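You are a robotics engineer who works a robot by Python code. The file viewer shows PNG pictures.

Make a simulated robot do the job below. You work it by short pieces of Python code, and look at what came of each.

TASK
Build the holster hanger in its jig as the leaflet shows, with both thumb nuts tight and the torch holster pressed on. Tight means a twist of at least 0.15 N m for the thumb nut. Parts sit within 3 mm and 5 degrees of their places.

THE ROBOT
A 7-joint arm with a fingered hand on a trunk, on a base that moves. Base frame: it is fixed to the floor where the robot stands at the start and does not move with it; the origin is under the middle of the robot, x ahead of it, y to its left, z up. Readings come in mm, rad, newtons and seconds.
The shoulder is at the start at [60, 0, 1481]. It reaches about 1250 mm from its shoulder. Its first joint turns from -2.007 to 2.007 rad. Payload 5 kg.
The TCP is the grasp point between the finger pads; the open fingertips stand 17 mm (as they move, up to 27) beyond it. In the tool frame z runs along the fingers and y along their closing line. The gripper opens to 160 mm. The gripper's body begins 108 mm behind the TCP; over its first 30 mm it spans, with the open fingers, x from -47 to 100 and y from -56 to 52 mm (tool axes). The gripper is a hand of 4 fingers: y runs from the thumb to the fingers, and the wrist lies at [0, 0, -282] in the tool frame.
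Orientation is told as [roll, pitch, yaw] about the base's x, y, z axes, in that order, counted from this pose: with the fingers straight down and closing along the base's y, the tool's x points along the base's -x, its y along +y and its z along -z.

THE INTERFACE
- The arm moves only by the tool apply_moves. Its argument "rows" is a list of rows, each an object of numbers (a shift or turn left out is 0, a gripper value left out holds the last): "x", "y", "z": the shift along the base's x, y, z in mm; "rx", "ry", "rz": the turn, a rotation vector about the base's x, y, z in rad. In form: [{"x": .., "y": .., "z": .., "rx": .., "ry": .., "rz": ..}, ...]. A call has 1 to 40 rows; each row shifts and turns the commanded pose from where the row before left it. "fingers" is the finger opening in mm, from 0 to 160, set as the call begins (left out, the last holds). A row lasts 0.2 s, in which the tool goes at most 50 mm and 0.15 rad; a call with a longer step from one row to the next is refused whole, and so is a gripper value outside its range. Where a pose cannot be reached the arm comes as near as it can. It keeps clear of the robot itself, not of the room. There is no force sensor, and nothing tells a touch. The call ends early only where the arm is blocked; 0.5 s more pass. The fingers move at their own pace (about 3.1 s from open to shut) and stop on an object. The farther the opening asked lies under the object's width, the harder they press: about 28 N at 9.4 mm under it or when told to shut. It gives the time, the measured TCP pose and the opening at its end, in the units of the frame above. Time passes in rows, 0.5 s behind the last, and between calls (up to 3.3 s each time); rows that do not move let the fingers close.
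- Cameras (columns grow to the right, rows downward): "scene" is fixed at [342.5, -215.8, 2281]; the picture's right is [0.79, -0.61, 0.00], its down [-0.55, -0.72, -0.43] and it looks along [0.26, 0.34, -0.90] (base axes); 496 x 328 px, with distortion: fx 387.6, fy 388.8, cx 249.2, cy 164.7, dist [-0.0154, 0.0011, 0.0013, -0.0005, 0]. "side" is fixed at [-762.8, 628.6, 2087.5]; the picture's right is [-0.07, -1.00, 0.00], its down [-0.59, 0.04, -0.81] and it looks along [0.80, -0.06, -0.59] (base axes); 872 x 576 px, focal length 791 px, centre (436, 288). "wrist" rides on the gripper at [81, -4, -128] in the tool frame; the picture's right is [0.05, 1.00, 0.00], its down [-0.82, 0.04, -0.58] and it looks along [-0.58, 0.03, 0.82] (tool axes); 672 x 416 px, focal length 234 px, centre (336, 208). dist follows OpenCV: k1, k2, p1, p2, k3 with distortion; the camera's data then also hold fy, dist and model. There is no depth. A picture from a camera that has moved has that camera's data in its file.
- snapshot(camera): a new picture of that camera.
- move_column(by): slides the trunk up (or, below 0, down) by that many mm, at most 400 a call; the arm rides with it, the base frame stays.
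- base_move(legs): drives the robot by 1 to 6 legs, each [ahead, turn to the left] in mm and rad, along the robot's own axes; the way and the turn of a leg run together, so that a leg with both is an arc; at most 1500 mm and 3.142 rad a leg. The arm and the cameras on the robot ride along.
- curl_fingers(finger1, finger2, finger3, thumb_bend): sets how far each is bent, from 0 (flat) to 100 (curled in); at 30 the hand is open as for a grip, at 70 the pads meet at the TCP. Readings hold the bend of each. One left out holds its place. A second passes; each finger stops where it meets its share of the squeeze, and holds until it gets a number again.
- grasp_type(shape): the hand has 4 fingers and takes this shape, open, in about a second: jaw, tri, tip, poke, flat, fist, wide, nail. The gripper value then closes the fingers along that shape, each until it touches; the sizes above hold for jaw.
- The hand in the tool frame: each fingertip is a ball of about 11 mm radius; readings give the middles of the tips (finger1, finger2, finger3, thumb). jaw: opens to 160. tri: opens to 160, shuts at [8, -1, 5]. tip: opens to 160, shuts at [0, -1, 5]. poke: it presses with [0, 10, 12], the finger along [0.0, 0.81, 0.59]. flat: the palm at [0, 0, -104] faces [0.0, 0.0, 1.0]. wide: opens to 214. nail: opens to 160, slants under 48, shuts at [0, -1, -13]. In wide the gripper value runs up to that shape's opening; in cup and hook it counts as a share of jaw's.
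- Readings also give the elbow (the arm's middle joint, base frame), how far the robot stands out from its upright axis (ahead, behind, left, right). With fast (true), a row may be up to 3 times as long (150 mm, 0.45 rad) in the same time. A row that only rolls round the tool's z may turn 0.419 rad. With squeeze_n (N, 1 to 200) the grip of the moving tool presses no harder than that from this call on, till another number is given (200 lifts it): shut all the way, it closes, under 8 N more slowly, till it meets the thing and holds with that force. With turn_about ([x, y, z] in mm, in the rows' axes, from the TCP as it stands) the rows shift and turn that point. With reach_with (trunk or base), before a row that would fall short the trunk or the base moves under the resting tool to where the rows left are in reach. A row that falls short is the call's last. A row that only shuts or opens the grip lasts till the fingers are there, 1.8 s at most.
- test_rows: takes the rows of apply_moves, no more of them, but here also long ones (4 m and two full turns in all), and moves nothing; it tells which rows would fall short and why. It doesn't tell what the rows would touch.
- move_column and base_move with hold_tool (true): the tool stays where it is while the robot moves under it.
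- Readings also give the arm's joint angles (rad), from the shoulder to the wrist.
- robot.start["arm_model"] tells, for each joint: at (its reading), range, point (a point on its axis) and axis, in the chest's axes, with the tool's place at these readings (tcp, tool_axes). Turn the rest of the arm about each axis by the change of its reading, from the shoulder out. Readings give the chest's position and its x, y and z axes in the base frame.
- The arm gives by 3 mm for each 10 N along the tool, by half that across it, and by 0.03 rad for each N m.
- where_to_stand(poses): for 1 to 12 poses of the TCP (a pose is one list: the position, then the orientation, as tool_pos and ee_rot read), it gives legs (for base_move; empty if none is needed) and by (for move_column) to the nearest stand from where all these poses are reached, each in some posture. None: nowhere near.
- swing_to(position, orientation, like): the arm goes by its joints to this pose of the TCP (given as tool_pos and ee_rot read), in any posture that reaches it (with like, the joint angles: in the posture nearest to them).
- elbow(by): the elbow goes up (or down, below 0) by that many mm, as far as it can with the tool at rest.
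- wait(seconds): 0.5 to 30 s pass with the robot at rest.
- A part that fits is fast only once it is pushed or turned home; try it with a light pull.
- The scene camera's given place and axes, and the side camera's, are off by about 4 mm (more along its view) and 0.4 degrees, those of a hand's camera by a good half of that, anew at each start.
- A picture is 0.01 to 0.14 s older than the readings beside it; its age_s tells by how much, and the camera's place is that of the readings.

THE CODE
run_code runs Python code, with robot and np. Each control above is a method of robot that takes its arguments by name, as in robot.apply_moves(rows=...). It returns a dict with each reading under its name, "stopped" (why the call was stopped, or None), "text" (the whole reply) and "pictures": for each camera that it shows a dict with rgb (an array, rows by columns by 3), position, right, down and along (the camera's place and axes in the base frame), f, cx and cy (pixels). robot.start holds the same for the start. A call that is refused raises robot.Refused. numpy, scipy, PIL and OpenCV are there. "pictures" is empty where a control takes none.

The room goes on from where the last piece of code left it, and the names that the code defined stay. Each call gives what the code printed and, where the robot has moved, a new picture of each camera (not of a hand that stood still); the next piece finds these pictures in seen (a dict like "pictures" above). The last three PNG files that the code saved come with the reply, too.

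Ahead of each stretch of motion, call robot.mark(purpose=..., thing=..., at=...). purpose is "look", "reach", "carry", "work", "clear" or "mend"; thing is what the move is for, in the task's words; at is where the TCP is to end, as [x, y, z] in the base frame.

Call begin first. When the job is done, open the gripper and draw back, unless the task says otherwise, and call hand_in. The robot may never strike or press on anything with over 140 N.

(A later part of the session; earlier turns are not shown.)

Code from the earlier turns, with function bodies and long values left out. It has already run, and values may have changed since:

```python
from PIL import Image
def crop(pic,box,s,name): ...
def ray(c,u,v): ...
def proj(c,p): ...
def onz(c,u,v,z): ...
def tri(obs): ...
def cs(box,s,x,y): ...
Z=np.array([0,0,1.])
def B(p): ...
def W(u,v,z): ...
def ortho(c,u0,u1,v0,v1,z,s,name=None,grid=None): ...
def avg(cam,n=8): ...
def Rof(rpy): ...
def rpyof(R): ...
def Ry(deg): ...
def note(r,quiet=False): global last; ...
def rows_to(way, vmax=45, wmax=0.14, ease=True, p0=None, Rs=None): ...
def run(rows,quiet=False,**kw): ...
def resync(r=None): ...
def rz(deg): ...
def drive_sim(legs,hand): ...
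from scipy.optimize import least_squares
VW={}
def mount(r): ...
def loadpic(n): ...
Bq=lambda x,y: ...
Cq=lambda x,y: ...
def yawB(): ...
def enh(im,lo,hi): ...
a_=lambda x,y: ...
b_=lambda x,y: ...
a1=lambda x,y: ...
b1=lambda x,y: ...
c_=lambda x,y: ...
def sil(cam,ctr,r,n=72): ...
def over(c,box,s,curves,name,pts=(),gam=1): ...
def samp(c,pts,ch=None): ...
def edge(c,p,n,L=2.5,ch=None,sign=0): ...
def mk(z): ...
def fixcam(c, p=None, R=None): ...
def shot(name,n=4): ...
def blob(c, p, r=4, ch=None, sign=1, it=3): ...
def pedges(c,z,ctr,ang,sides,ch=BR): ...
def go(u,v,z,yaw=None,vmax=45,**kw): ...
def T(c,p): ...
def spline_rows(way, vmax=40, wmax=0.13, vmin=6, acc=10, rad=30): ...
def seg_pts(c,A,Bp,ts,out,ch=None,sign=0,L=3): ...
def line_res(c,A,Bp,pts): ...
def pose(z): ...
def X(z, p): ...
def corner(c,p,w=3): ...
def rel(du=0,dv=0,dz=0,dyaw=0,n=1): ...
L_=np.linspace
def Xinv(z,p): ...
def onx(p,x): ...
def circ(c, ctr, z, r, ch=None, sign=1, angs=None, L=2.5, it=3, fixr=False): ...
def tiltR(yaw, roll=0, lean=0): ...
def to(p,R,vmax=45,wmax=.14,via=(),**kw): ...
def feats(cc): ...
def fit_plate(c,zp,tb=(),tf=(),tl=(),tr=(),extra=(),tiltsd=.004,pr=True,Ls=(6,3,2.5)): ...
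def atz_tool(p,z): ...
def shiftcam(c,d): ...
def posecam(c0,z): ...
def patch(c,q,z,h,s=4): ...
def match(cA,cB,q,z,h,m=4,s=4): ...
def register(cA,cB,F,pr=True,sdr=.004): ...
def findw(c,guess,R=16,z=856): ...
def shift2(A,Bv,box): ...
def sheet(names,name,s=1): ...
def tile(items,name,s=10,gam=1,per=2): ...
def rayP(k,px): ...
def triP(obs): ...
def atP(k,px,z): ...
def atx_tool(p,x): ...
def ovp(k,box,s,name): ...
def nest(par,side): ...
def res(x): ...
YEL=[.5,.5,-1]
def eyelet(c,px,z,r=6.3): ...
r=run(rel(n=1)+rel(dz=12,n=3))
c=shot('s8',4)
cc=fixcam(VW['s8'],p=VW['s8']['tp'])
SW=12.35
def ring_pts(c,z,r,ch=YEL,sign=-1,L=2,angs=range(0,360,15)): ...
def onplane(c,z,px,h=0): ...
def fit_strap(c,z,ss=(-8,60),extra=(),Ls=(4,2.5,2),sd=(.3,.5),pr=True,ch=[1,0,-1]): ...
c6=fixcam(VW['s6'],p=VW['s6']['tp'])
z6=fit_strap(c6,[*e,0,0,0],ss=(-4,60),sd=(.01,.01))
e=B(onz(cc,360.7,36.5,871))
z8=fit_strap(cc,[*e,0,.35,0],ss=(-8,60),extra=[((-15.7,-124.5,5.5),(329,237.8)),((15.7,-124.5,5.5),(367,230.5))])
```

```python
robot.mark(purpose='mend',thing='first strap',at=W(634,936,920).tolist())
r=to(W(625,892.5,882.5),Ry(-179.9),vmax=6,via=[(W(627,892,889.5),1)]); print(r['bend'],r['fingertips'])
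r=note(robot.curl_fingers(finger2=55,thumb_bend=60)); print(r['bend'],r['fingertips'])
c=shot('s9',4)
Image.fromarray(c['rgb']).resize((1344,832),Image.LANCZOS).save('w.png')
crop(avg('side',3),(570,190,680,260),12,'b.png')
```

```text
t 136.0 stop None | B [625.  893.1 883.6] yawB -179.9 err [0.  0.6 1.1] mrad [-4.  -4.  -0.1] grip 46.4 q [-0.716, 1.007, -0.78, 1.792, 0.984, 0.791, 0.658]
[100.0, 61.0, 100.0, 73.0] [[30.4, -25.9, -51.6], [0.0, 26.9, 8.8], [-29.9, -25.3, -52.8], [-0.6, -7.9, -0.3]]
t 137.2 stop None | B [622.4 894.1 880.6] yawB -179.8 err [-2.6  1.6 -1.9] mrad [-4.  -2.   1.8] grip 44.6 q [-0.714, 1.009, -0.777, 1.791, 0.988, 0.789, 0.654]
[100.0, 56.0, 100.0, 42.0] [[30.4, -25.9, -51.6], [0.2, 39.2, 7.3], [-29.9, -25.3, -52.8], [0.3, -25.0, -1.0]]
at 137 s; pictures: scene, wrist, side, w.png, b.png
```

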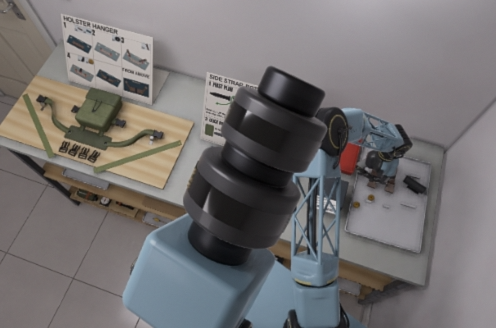

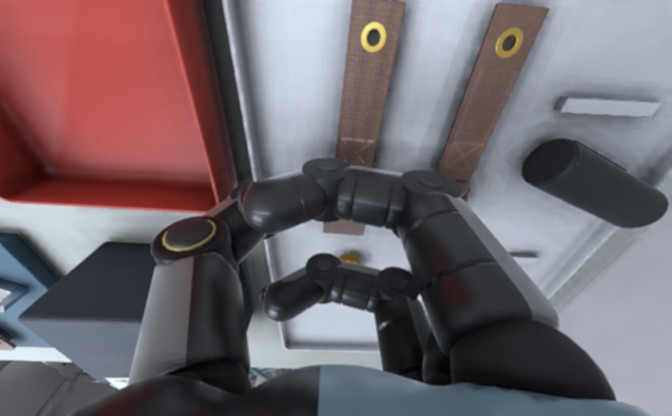

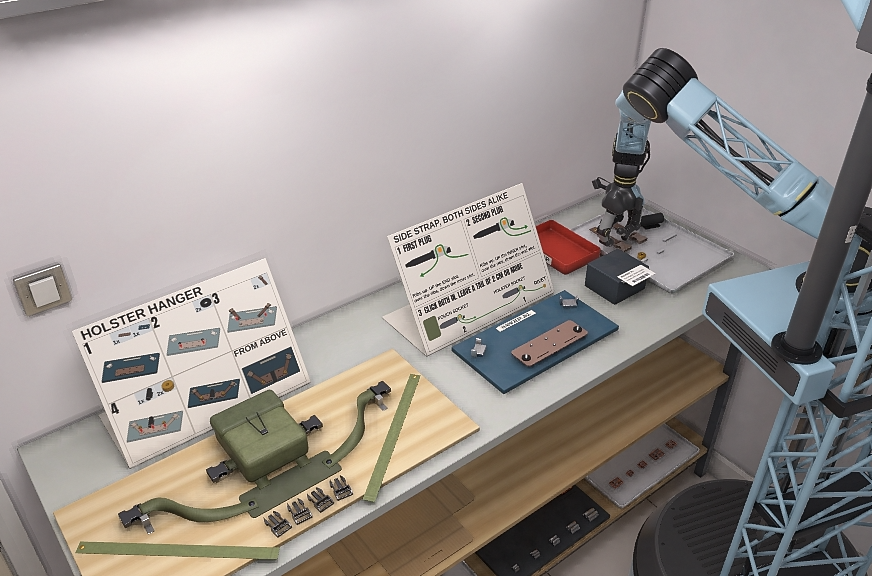

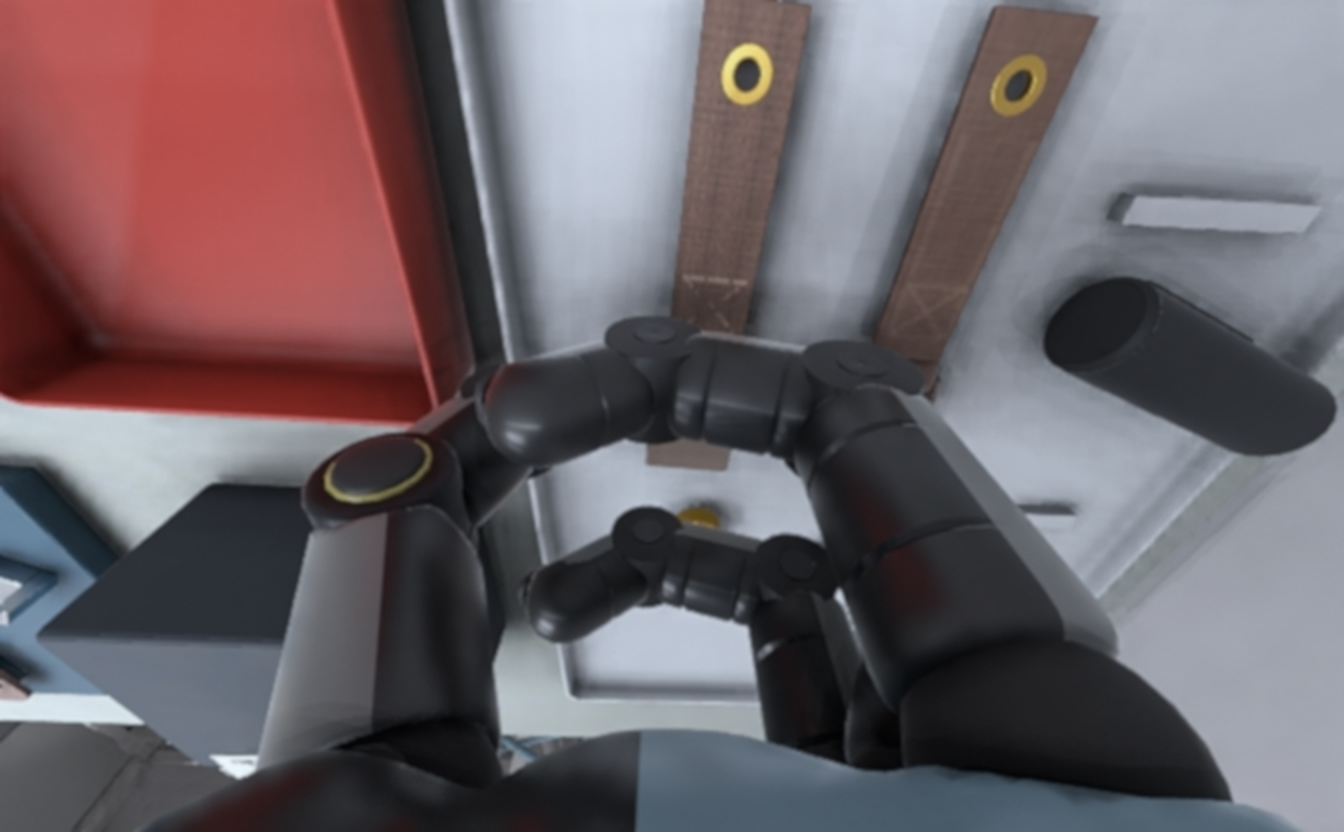

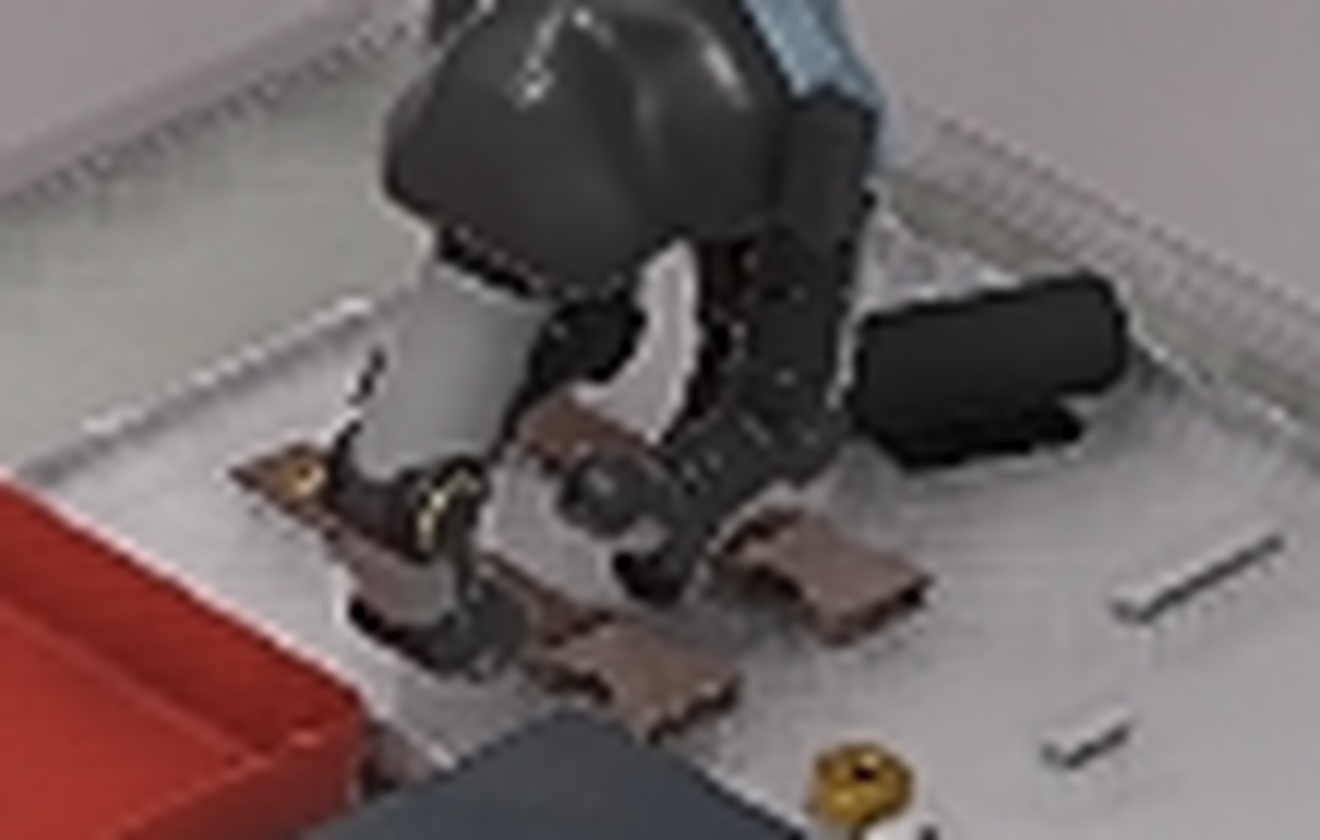

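```python
c9=fixcam(VW['s9'],p=VW['s9']['tp'])
z9=fit_strap(c9,[*B(onz(c9,374,37,864.5)),0,0,-.05],ss=(-4,60),sd=(.01,.01))
r=to(W(638,936,940),Ry(-182),vmax=25,via=[(W(626,896,905),0)])
r=note(robot.grasp_type(shape='jaw')); print(r['bend'],r['fingertips'])
g=B(X(z9,(0,-43,0))); print(g)
r=run(rel(n=1),fingers=44); print(r['bend'],r['fingertips'])
```

```text
strap [637.6 981.1 864.3] [-0.53, -1.09, -2.55] cost 12.8 66
t 138.7 stop None | B [636.3 937.8 936.9] yawB -181.9 err [-1.7  1.8 -3.1] mrad [-6.1 -1.8  1.5] grip 40.8 q [-0.712, 1.0, -0.852, 1.665, 0.911, 0.925, 0.778]
t 139.6 stop None | B [636.4 937.7 936.9] yawB -181.9 err [-1.6  1.7 -3.1] mrad [-4.1 -1.9  1.5] grip 158.1 q [-0.712, 1.0, -0.85, 1.667, 0.913, 0.923, 0.777]
[35.0, 31.0, 33.0, 32.0] [[30.6, 79.9, 9.9], [0.2, 88.1, 6.5], [-30.0, 83.7, 8.2], [-0.6, -90.0, 4.5]]
[635.7 938.2 864.7]
t 142.6 stop None | B [636.3 937.7 936.9] yawB -181.9 err [-1.7  1.7 -3.1] mrad [-4.1 -1.9  1.5] grip 43.9 q [-0.712, 1.0, -0.85, 1.667, 0.913, 0.923, 0.777]
[59.0, 59.0, 59.0, 59.0] [[30.7, 32.2, 6.0], [-0.2, 31.6, 5.1], [-30.0, 32.1, 5.4], [-0.3, -34.1, 4.4]]
at 143 s; pictures: scene, wrist, side
```

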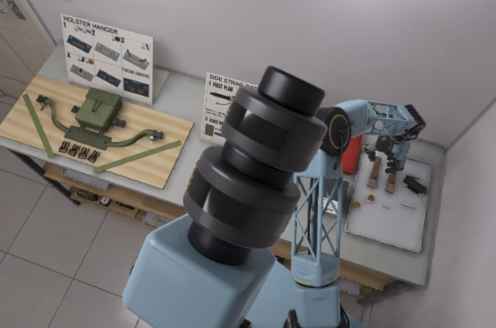

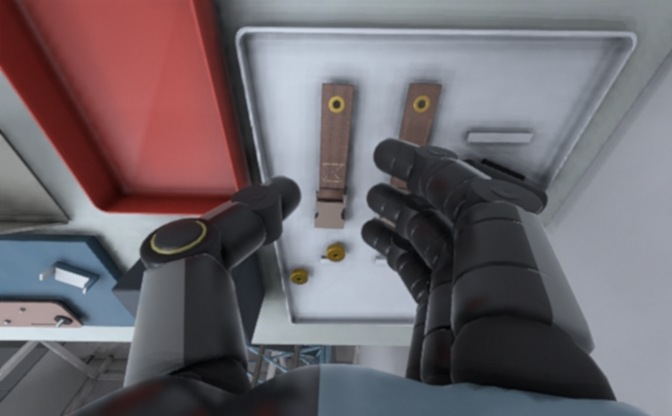

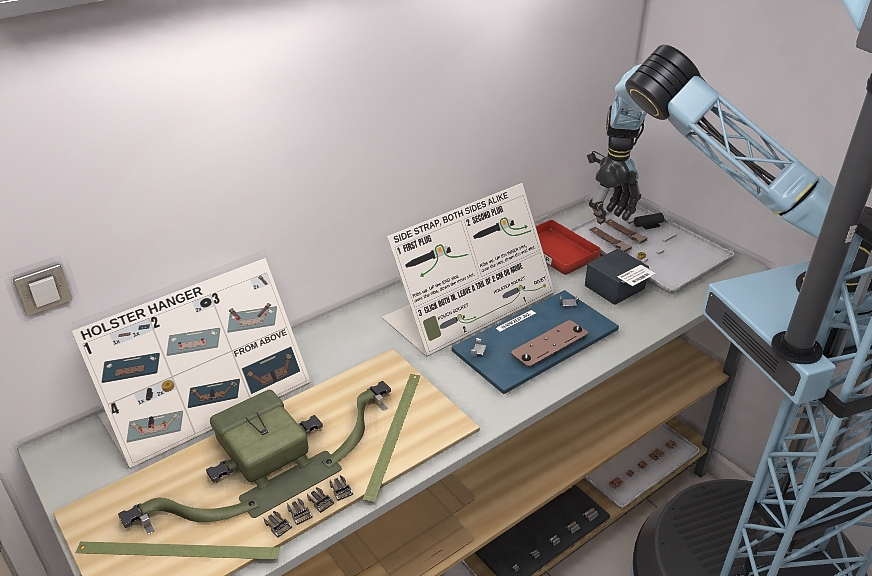

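```python
c=shot('s10',4)
zs=fit_strap(c,[*B(onz(c,337,104,866)),0,0,-.045],ss=(-8,65),sd=(.01,.01))
g=B(X(zs,(0,-43,0))); yw=-180+np.degrees(zs[5]); print(g,yw)
robot.mark(purpose='reach',thing='first strap',at=W(g[0]+1,g[1],875).tolist())
r=to(W(g[0]+1,g[1],879),Ry(yw),vmax=22)
c=shot('s11',4)
zs=fit_strap(c,zs,ss=(-8,65),sd=(.01,.01)); print(T(c,X(zs,(0,0,0))),T(c,X(zs,(0,-43,0))),T(c,X(zs,(0,-80,0))))
Image.fromarray(c['rgb']).resize((1344,832),Image.LANCZOS).save('w.png')
```

```text
strap [639.4 979.5 866.7] [-0.23, -0.62, -2.14] cost 25.3 66
[637.7 936.6 866.9] -182.13669720632345
t 143.8 stop None | B [637.6 937.  875.1] yawB -181.9 err [-1.1  0.5 -3.9] mrad [-6.1 -1.8  3.9] grip 44.0 q [-0.677, 1.073, -0.791, 1.656, 0.969, 0.857, 0.744]
strap [640.  980.6 867.2] [-0.98, -1.07, -2.4] cost 24.5 66
[44.  -0.2 11.6] [ 1.  -0.6 11.1] [-35.9  -0.9  10.5]
at 144 s; pictures: scene, wrist, side, w.png
```

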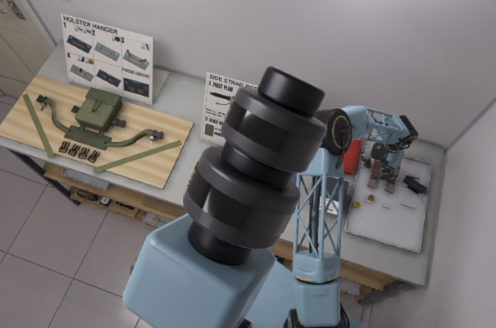

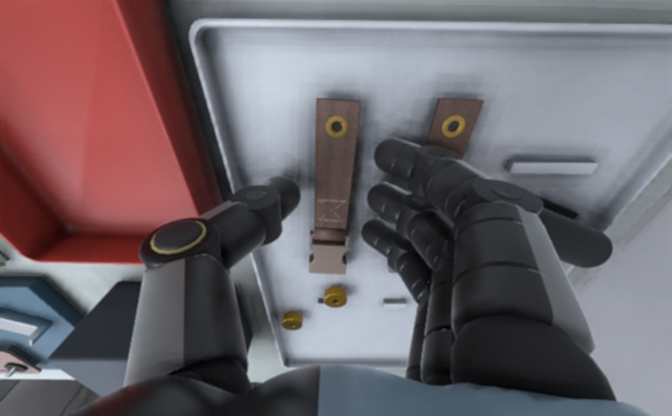

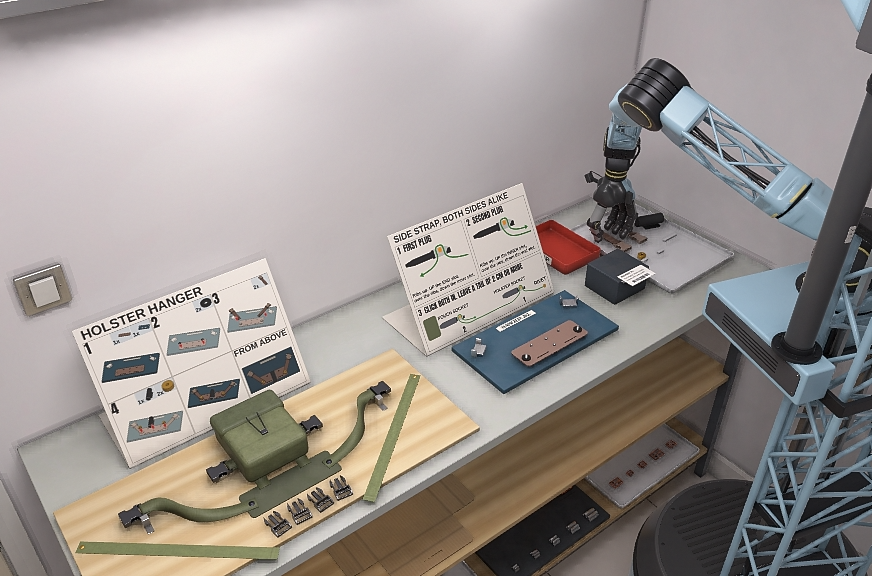

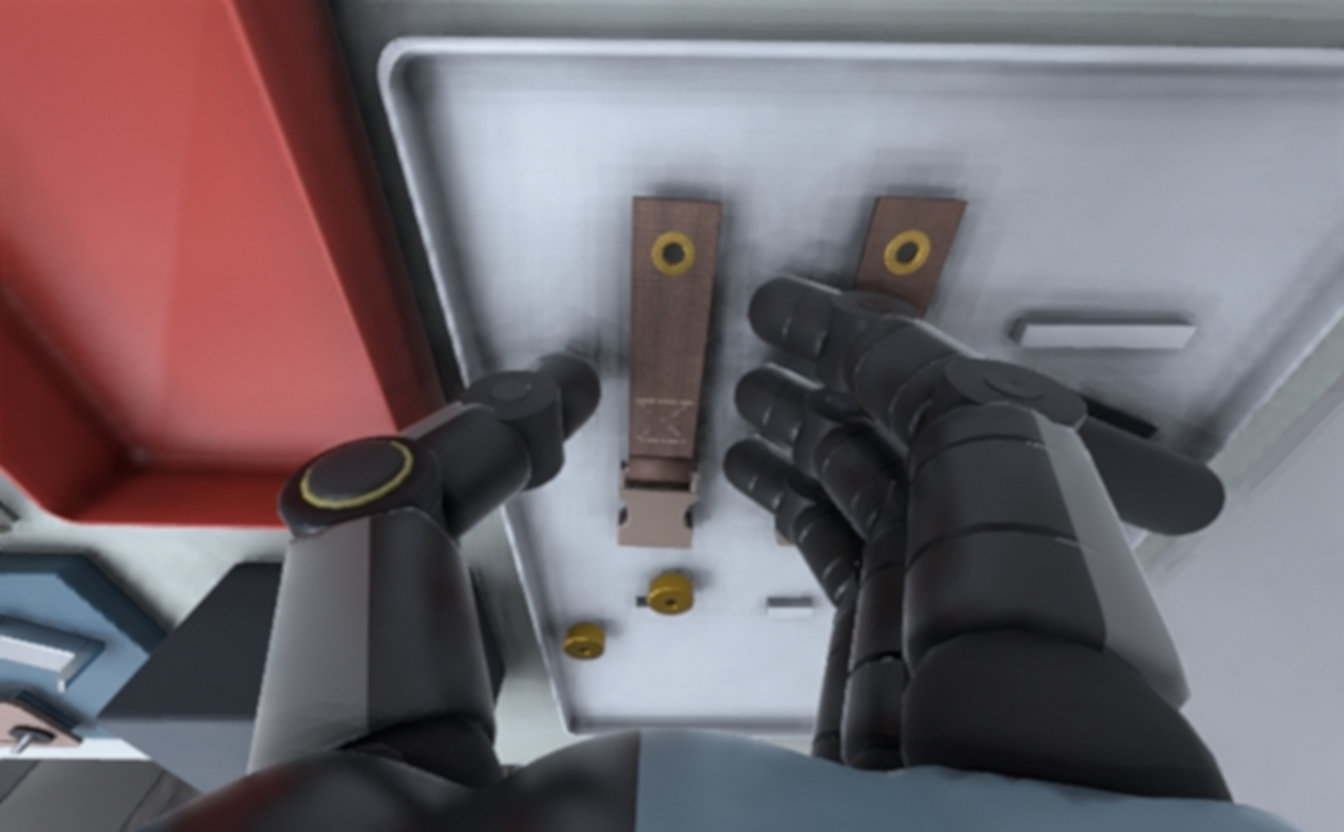

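```python
r=run(rel(du=.3,dz=-3,n=1))
c=shot('s12',4)
zs=fit_strap(c,zs,ss=(-8,65),sd=(.01,.01)); print(T(c,X(zs,(0,0,0))),T(c,X(zs,(0,-43,0))),T(c,X(zs,(0,-80,0))))
print(r['fingertips'])
```

```text
t 144.5 stop None | B [638.2 937.9 873.5] yawB -181.9 err [-0.9  1.3 -2.5] mrad [-4.1 -1.9  3.9] grip 44.0 q [-0.674, 1.077, -0.787, 1.653, 0.97, 0.853, 0.744]
strap [639.8 979.9 867.8] [-0.64, -1.44, -2.31] cost 27.8 66
[43.4 -0.8  8.2] [ 0.4 -1.   7.8] [-36.6  -1.2   7.4]
[[29.8, 32.7, 5.8], [-0.2, 31.6, 5.1], [-30.0, 32.1, 5.4], [0.1, -34.9, 4.1]]
at 144 s; pictures: scene, wrist, side
```

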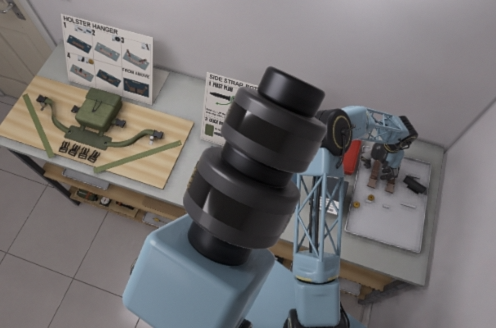

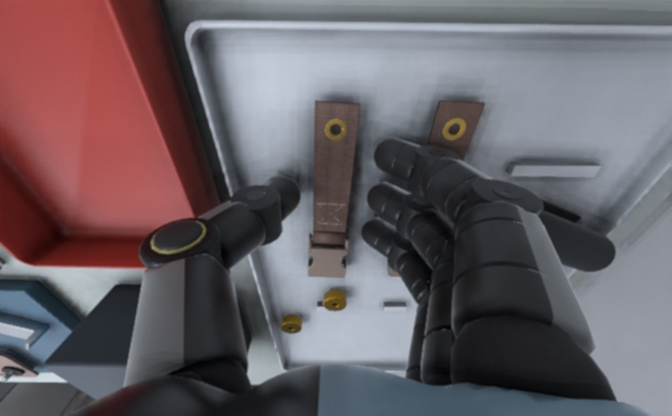

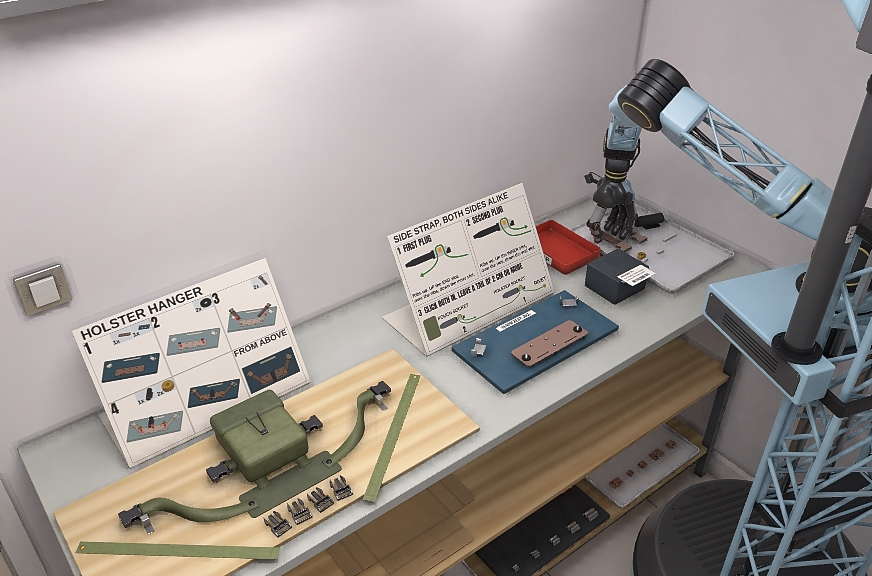

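```python
r=run(rel(n=1),fingers=10,squeeze_n=12); print(r['bend'],r['fingertips'])
c=shot('s13',3)
robot.mark(purpose='carry',thing='first strap',at=W(50,716,890).tolist())
r=run(rel(dz=16,n=3)); print(r['bend'],r['fingertips'])
c=shot('s14',4)
tile([('s13',(240,80,440,300)),('s14',(240,80,440,300))],'a.png',4)
crop(avg('side',3),(570,190,680,260),12,'b.png')
```

```text
t 145.8 stop None | B [637.6 938.4 875. ] yawB -181.9 err [-1.5  1.8 -1. ] mrad [-4.1 -1.9  3.9] grip 21.6 q [-0.674, 1.077, -0.787, 1.653, 0.97, 0.853, 0.744]
[65.0, 65.0, 65.0, 65.0] [[30.0, 20.6, 5.8], [0.0, 20.0, 6.4], [-30.4, 20.0, 5.7], [-0.2, -19.7, 3.5]]
t 146.9 stop None | B [638.4 937.7 890.3] yawB -181.9 err [-0.6  1.1 -1.7] mrad [-4.1 -1.9  3.9] grip 14.1 q [-0.682, 1.052, -0.799, 1.66, 0.951, 0.869, 0.754]
[67.0, 67.0, 67.0, 66.0] [[30.0, 16.1, 5.8], [-0.2, 17.7, 6.4], [-30.0, 17.3, 5.8], [0.1, -18.2, 3.5]]
at 147 s; pictures: scene, wrist, side, a.png, b.png
```

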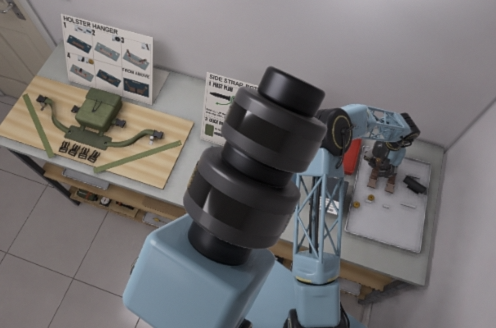

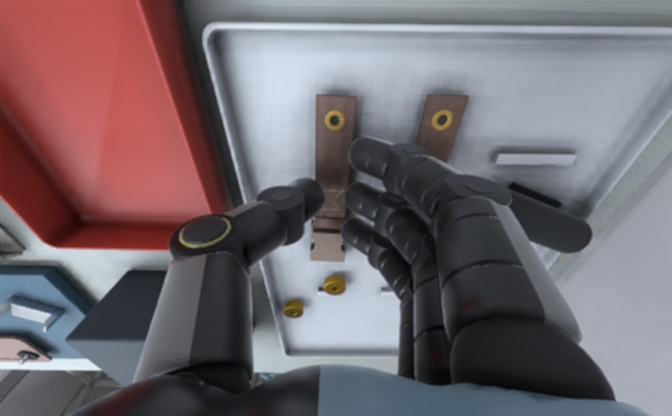

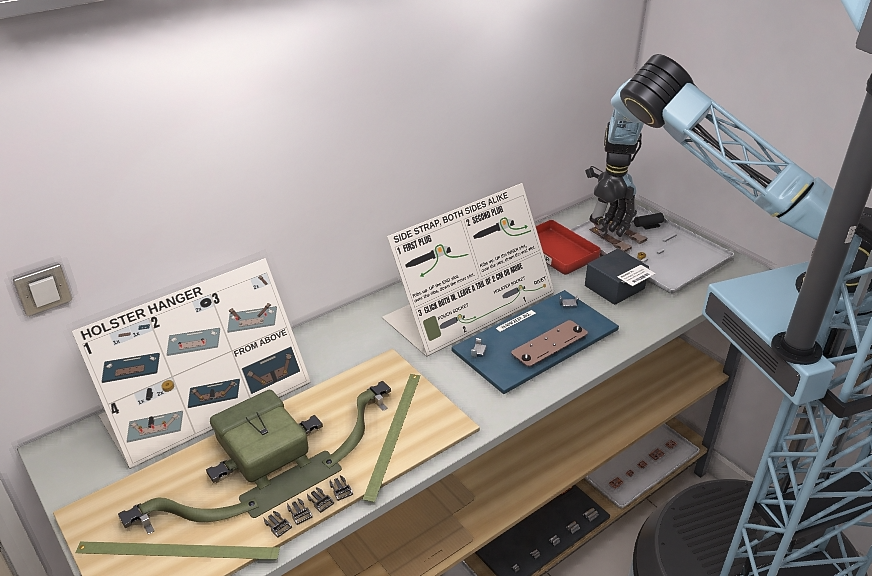

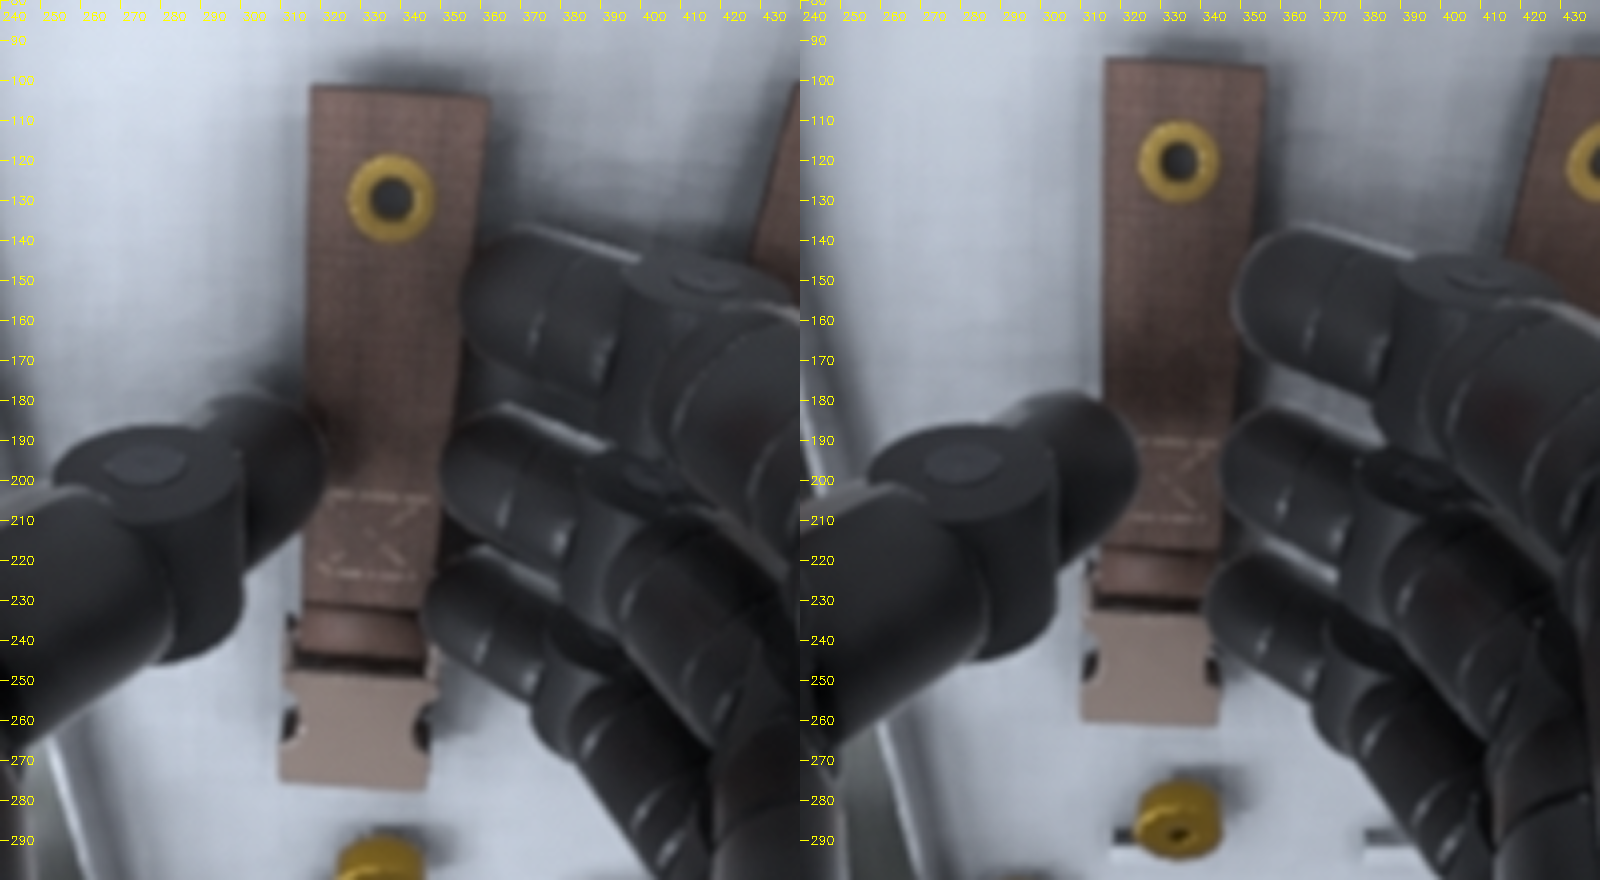

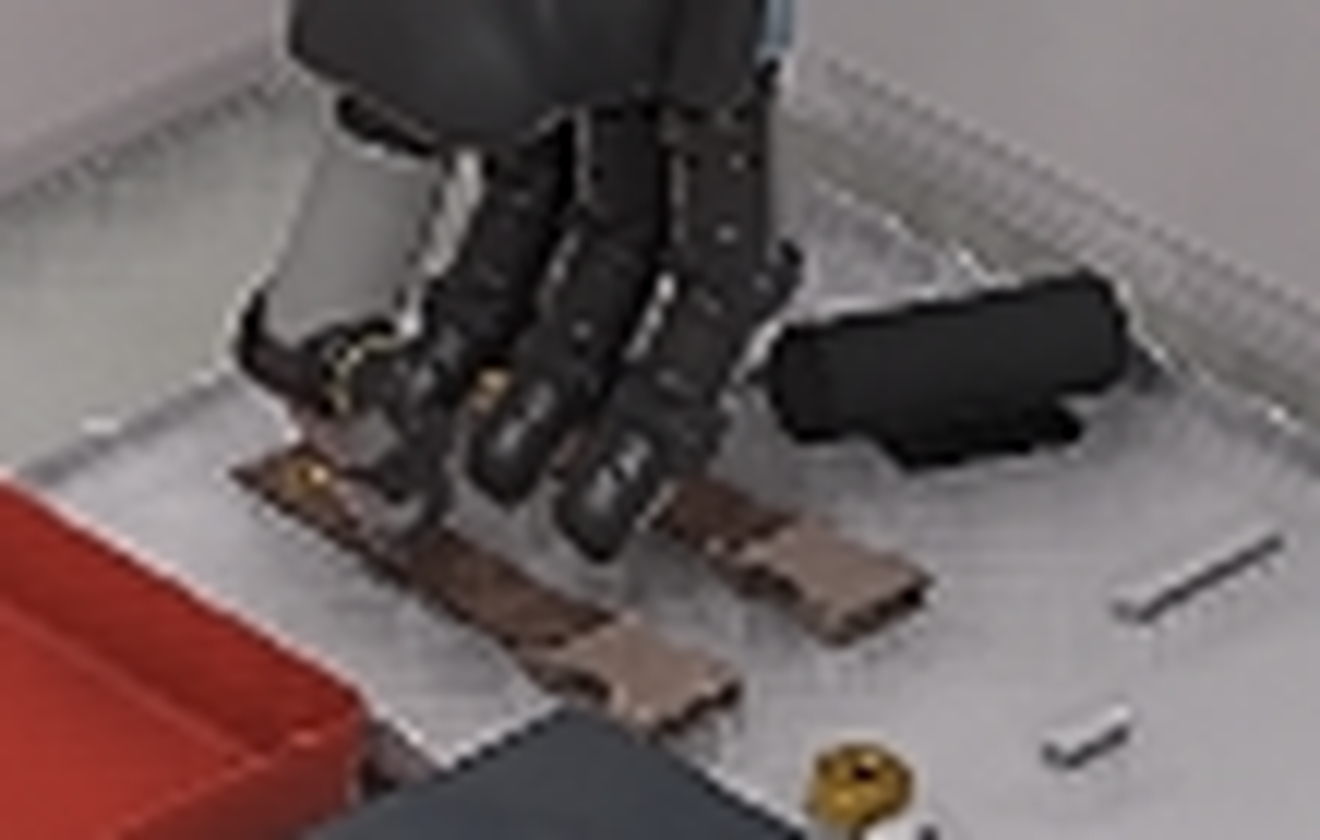

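```python
def real(k): return fixcam(VW[k],p=VW[k]['tp'])
c9=real('s9'); c3=real('s3'); c14=real('s14'); c2=real('s2')
def cyl_sil(c,ctr,ang,s,r):
    a=W(np.cos(ang),np.sin(ang),0); n=np.cross(Z,a); t=np.linspace(0,2*np.pi,48)
    return [proj(c,W(*ctr)+a*si+r*(np.cos(t)[:,None]*n+np.sin(t)[:,None]*Z)) for si in s]
ims=[]
for cc,box in((c2,(450,130,590,235)),(c9,(510,120,672,241))):
    over(cc,box,6,cyl_sil(cc,(756,922,872),np.radians(-20),(0,88),16),'a.png',gam=.45); ims.append(np.array(Image.open('a.png')))
h=max(i.shape[0] for i in ims); Image.fromarray(np.hstack([np.pad(i,((0,h-i.shape[0]),(0,0),(0,0))) for i in ims])).save('a.png')
ortho(c14,545,665,870,1035,868,7,'b.png',grid=10)
for k,p in(('s2',(488.5,123.5)),('s9',(563,97)),('s14',(499,153.5))): print(k,B(onz(real(k),*p,861)))
```

```text
s2 [753.4 959.5 861. ]
s9 [750.1 960.2 861. ]
s14 [753.5 960.7 861. ]
at 147 s; pictures: a.png, b.png
```

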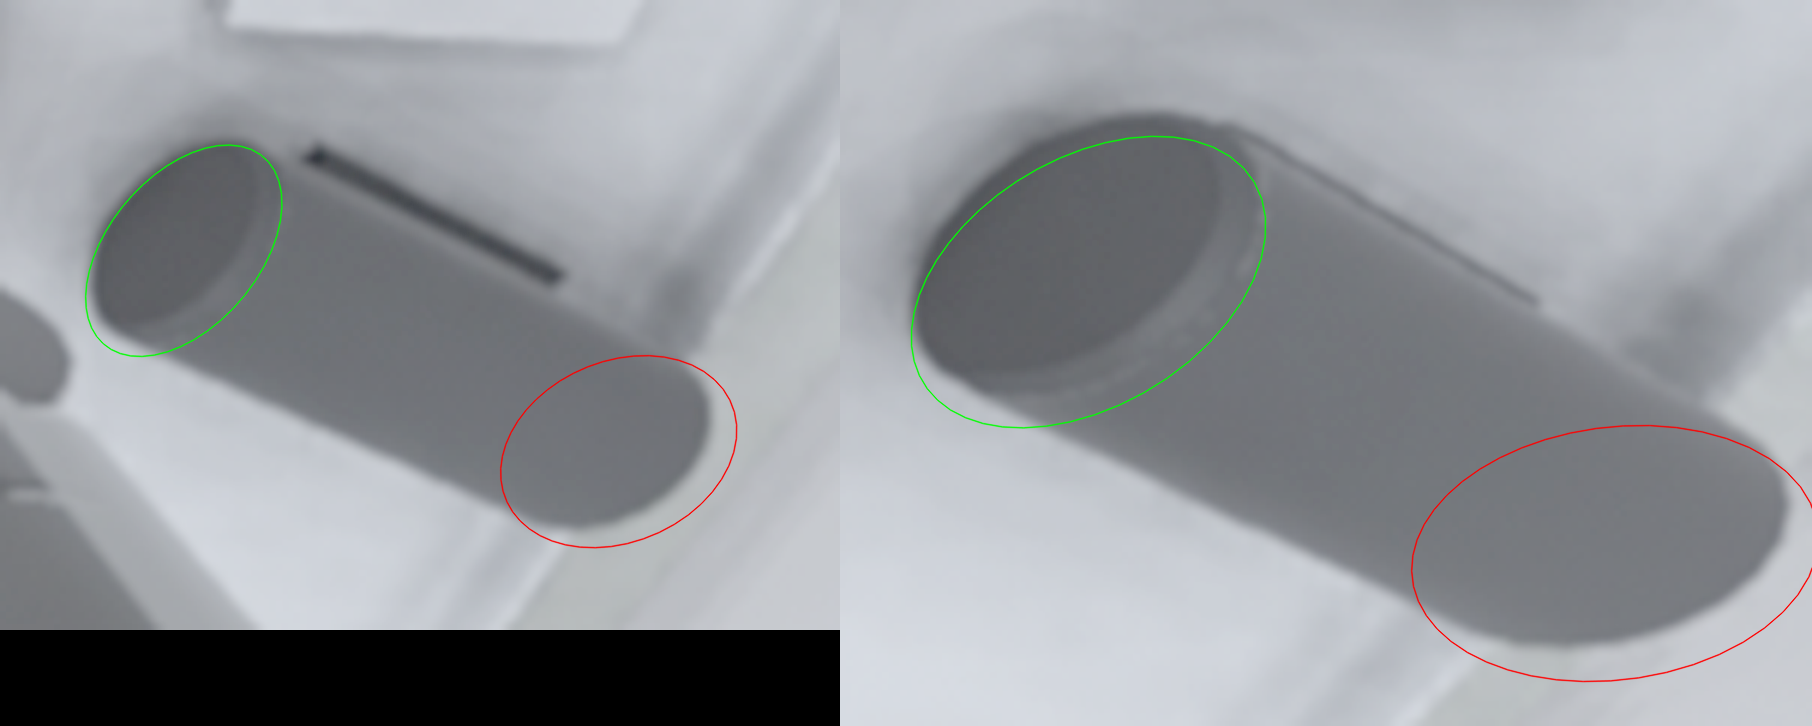

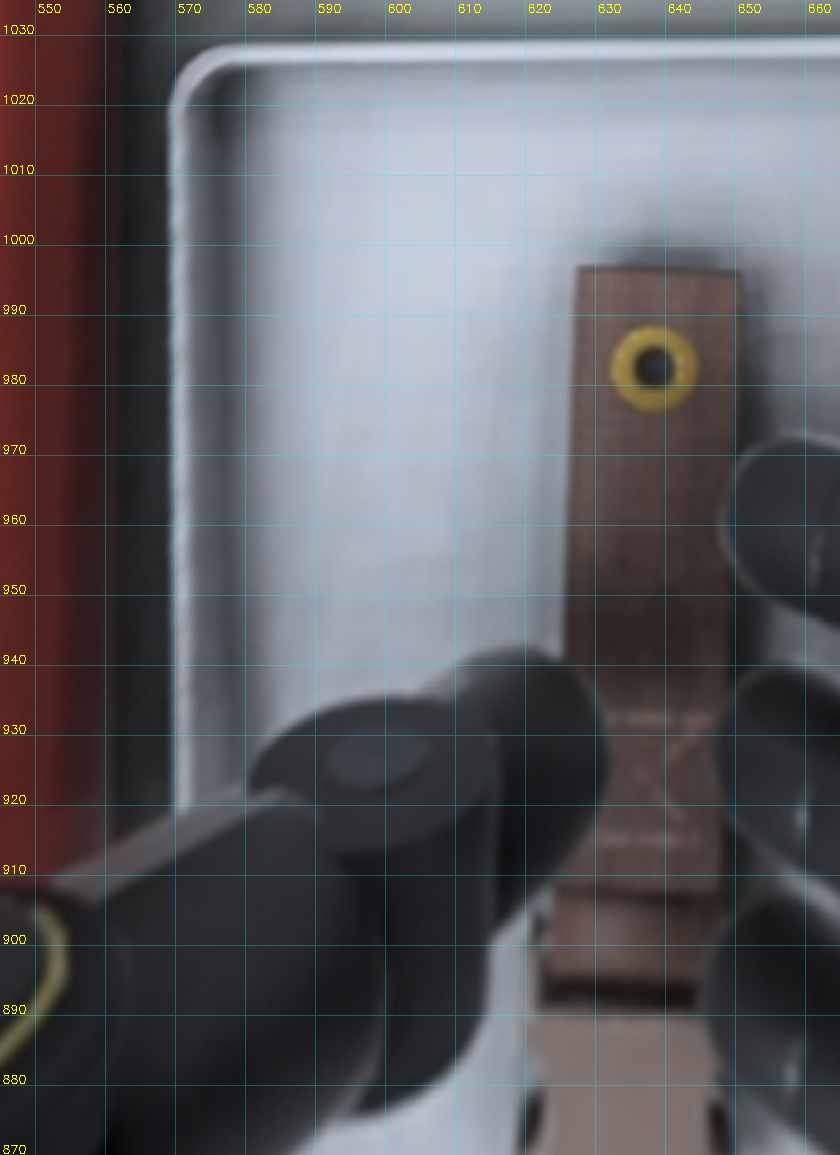

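```python
robot.mark(purpose='mend',thing='first strap',at=W(638.5,925,860).tolist())
r=to(W(639,925,940),tiltR(-182.3,4,0),vmax=25,fingers=40)
r=note(robot.grasp_type(shape='nail'))
r=run(rel(n=5)+rel(dz=-8,n=4)+rel(dz=-30,n=5),fingers=32,squeeze_n=8); print(r['bend'],r['fingertips'])
c=shot('s15',4)
zs=fit_strap(c,[*B(onz(c,*proj(c,W(639.5,981,866))[0],866)),0,0,-.04],ss=(-8,40),sd=(.01,.01),Ls=(6,4,2.5,2))
Image.fromarray(c['rgb']).resize((1344,832),Image.LANCZOS).save('w.png')
crop(avg('side',3),(570,170,690,260),10,'b.png')
```

```text
t 147.8 stop None | B [638.  924.1 939.9] yawB -182.5 err [-1.  -0.9 -0.1] mrad [ 0.2  3.8 -3.3] grip 40.5 q [-0.764, 0.997, -0.885, 1.716, 0.894, 0.874, 0.801]
t 148.7 stop None | B [638.2 924.1 939.8] yawB -182.5 err [-0.8 -0.9 -0.2] mrad [-4.   1.  -3.3] grip 159.8 q [-0.764, 0.998, -0.887, 1.712, 0.892, 0.878, 0.803]
t 154.4 stop None | B [638.9 926.3 901.5] yawB -182.5 err [-0.1  1.3 -0.5] mrad [-4.   1.  -3.3] grip 32.1 q [-0.745, 1.049, -0.852, 1.703, 0.937, 0.84, 0.782]
[2.0, 67.0, 2.0, 52.0] [[30.5, 122.5, -12.9], [0.1, 27.4, -13.4], [-30.1, 123.6, -13.7], [-0.1, -28.9, -14.0]]
strap [638.7 979.9 865. ] [-0.2, -1.28, -1.84] cost 19.7 66
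at 154 s; pictures: scene, wrist, side, w.png, b.png
```

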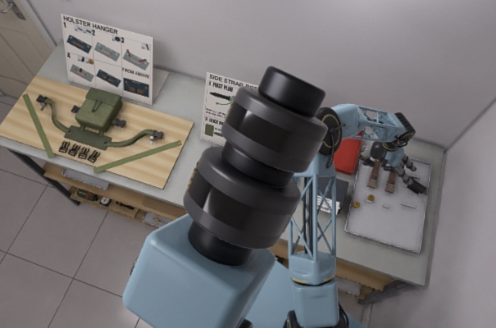

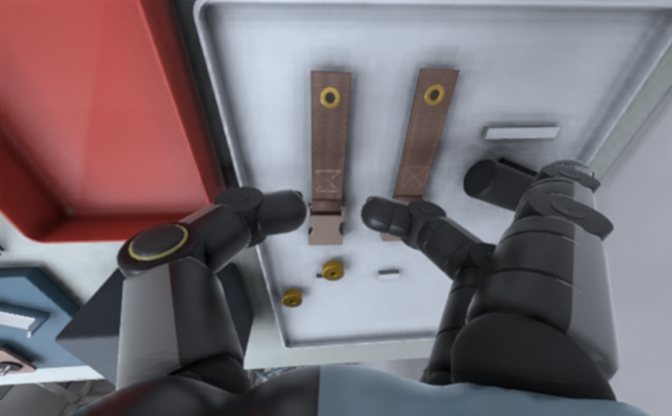

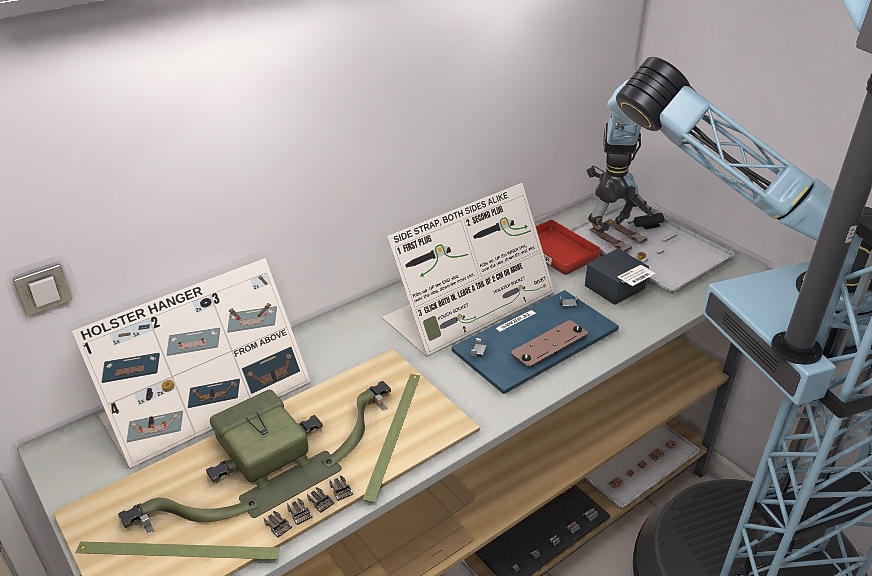

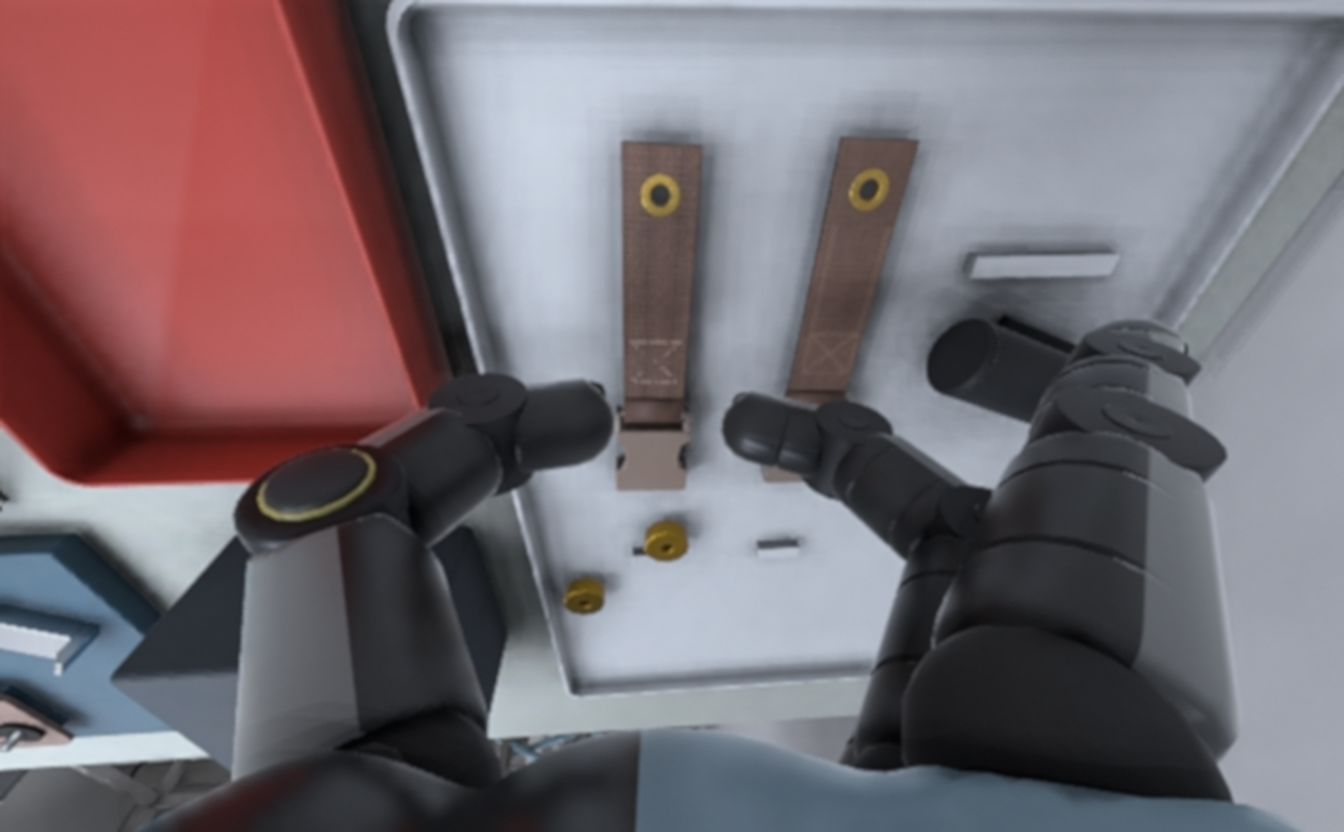

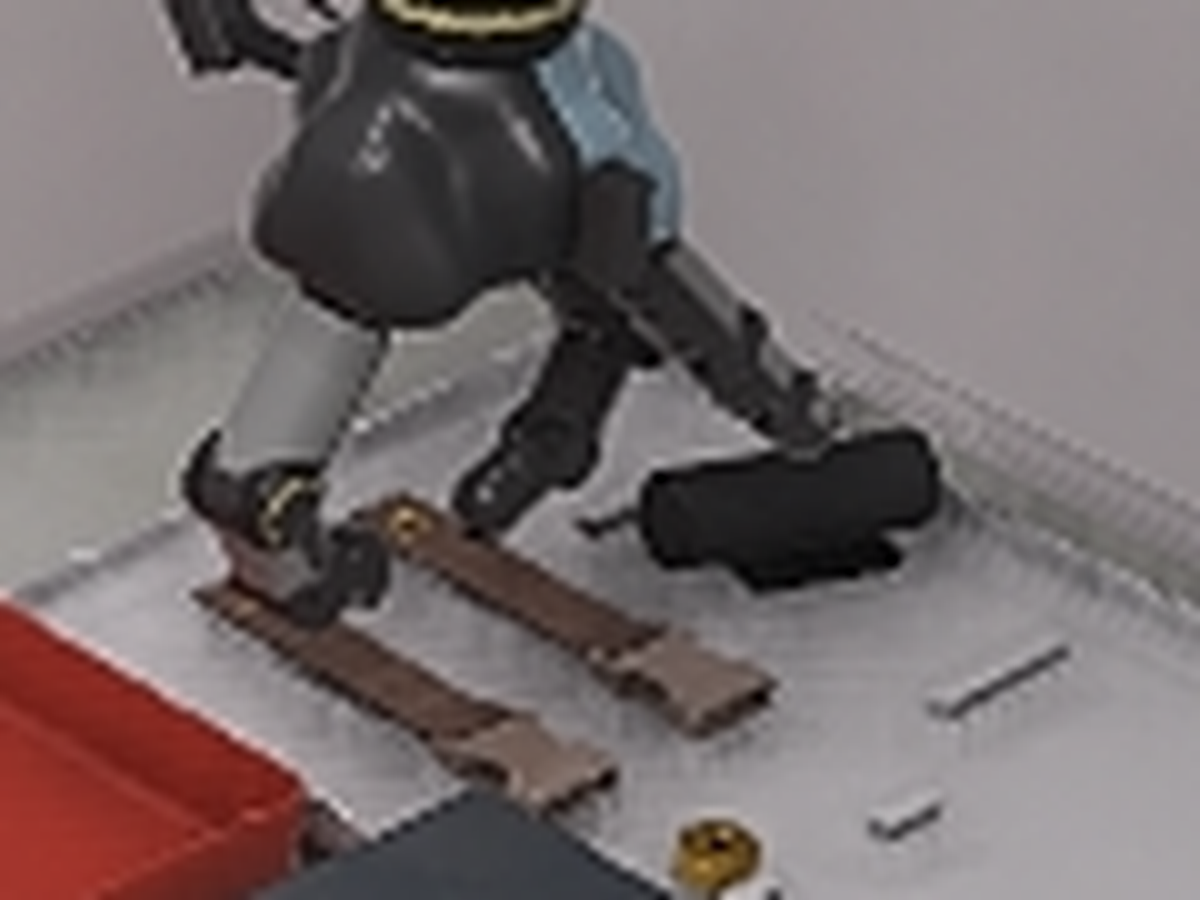

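```python
robot.mark(purpose='reach',thing='first strap',at=W(639.2,925.5,858).tolist())
r=to(W(639.2,925.5,863),tiltR(-182.0,4,0),vmax=12)
c=shot('s16',4)
zs=fit_strap(c,zs,ss=(-8,40),sd=(.01,.01)); print(T(c,X(zs,(0,0,0))),T(c,X(zs,(0,-55,0))))
Image.fromarray(c['rgb']).resize((1344,832),Image.LANCZOS).save('w.png')
crop(avg('side',3),(570,180,690,270),10,'b.png')
```

```text
t 155.7 stop None | B [637.4 928.1 859.6] yawB -182.0 err [-1.8  2.6 -3.4] mrad [-2.9  2.9 -0.5] grip 32.1 q [-0.717, 1.094, -0.801, 1.689, 0.965, 0.792, 0.761]
strap [639.4 980.1 866.3] [-1.22, -2.07, -2.15] cost 23.5 66
[54.5 -1.4 -3.5] [-0.5 -1.5 -4.6]
at 156 s; pictures: scene, wrist, side, w.png, b.png
```

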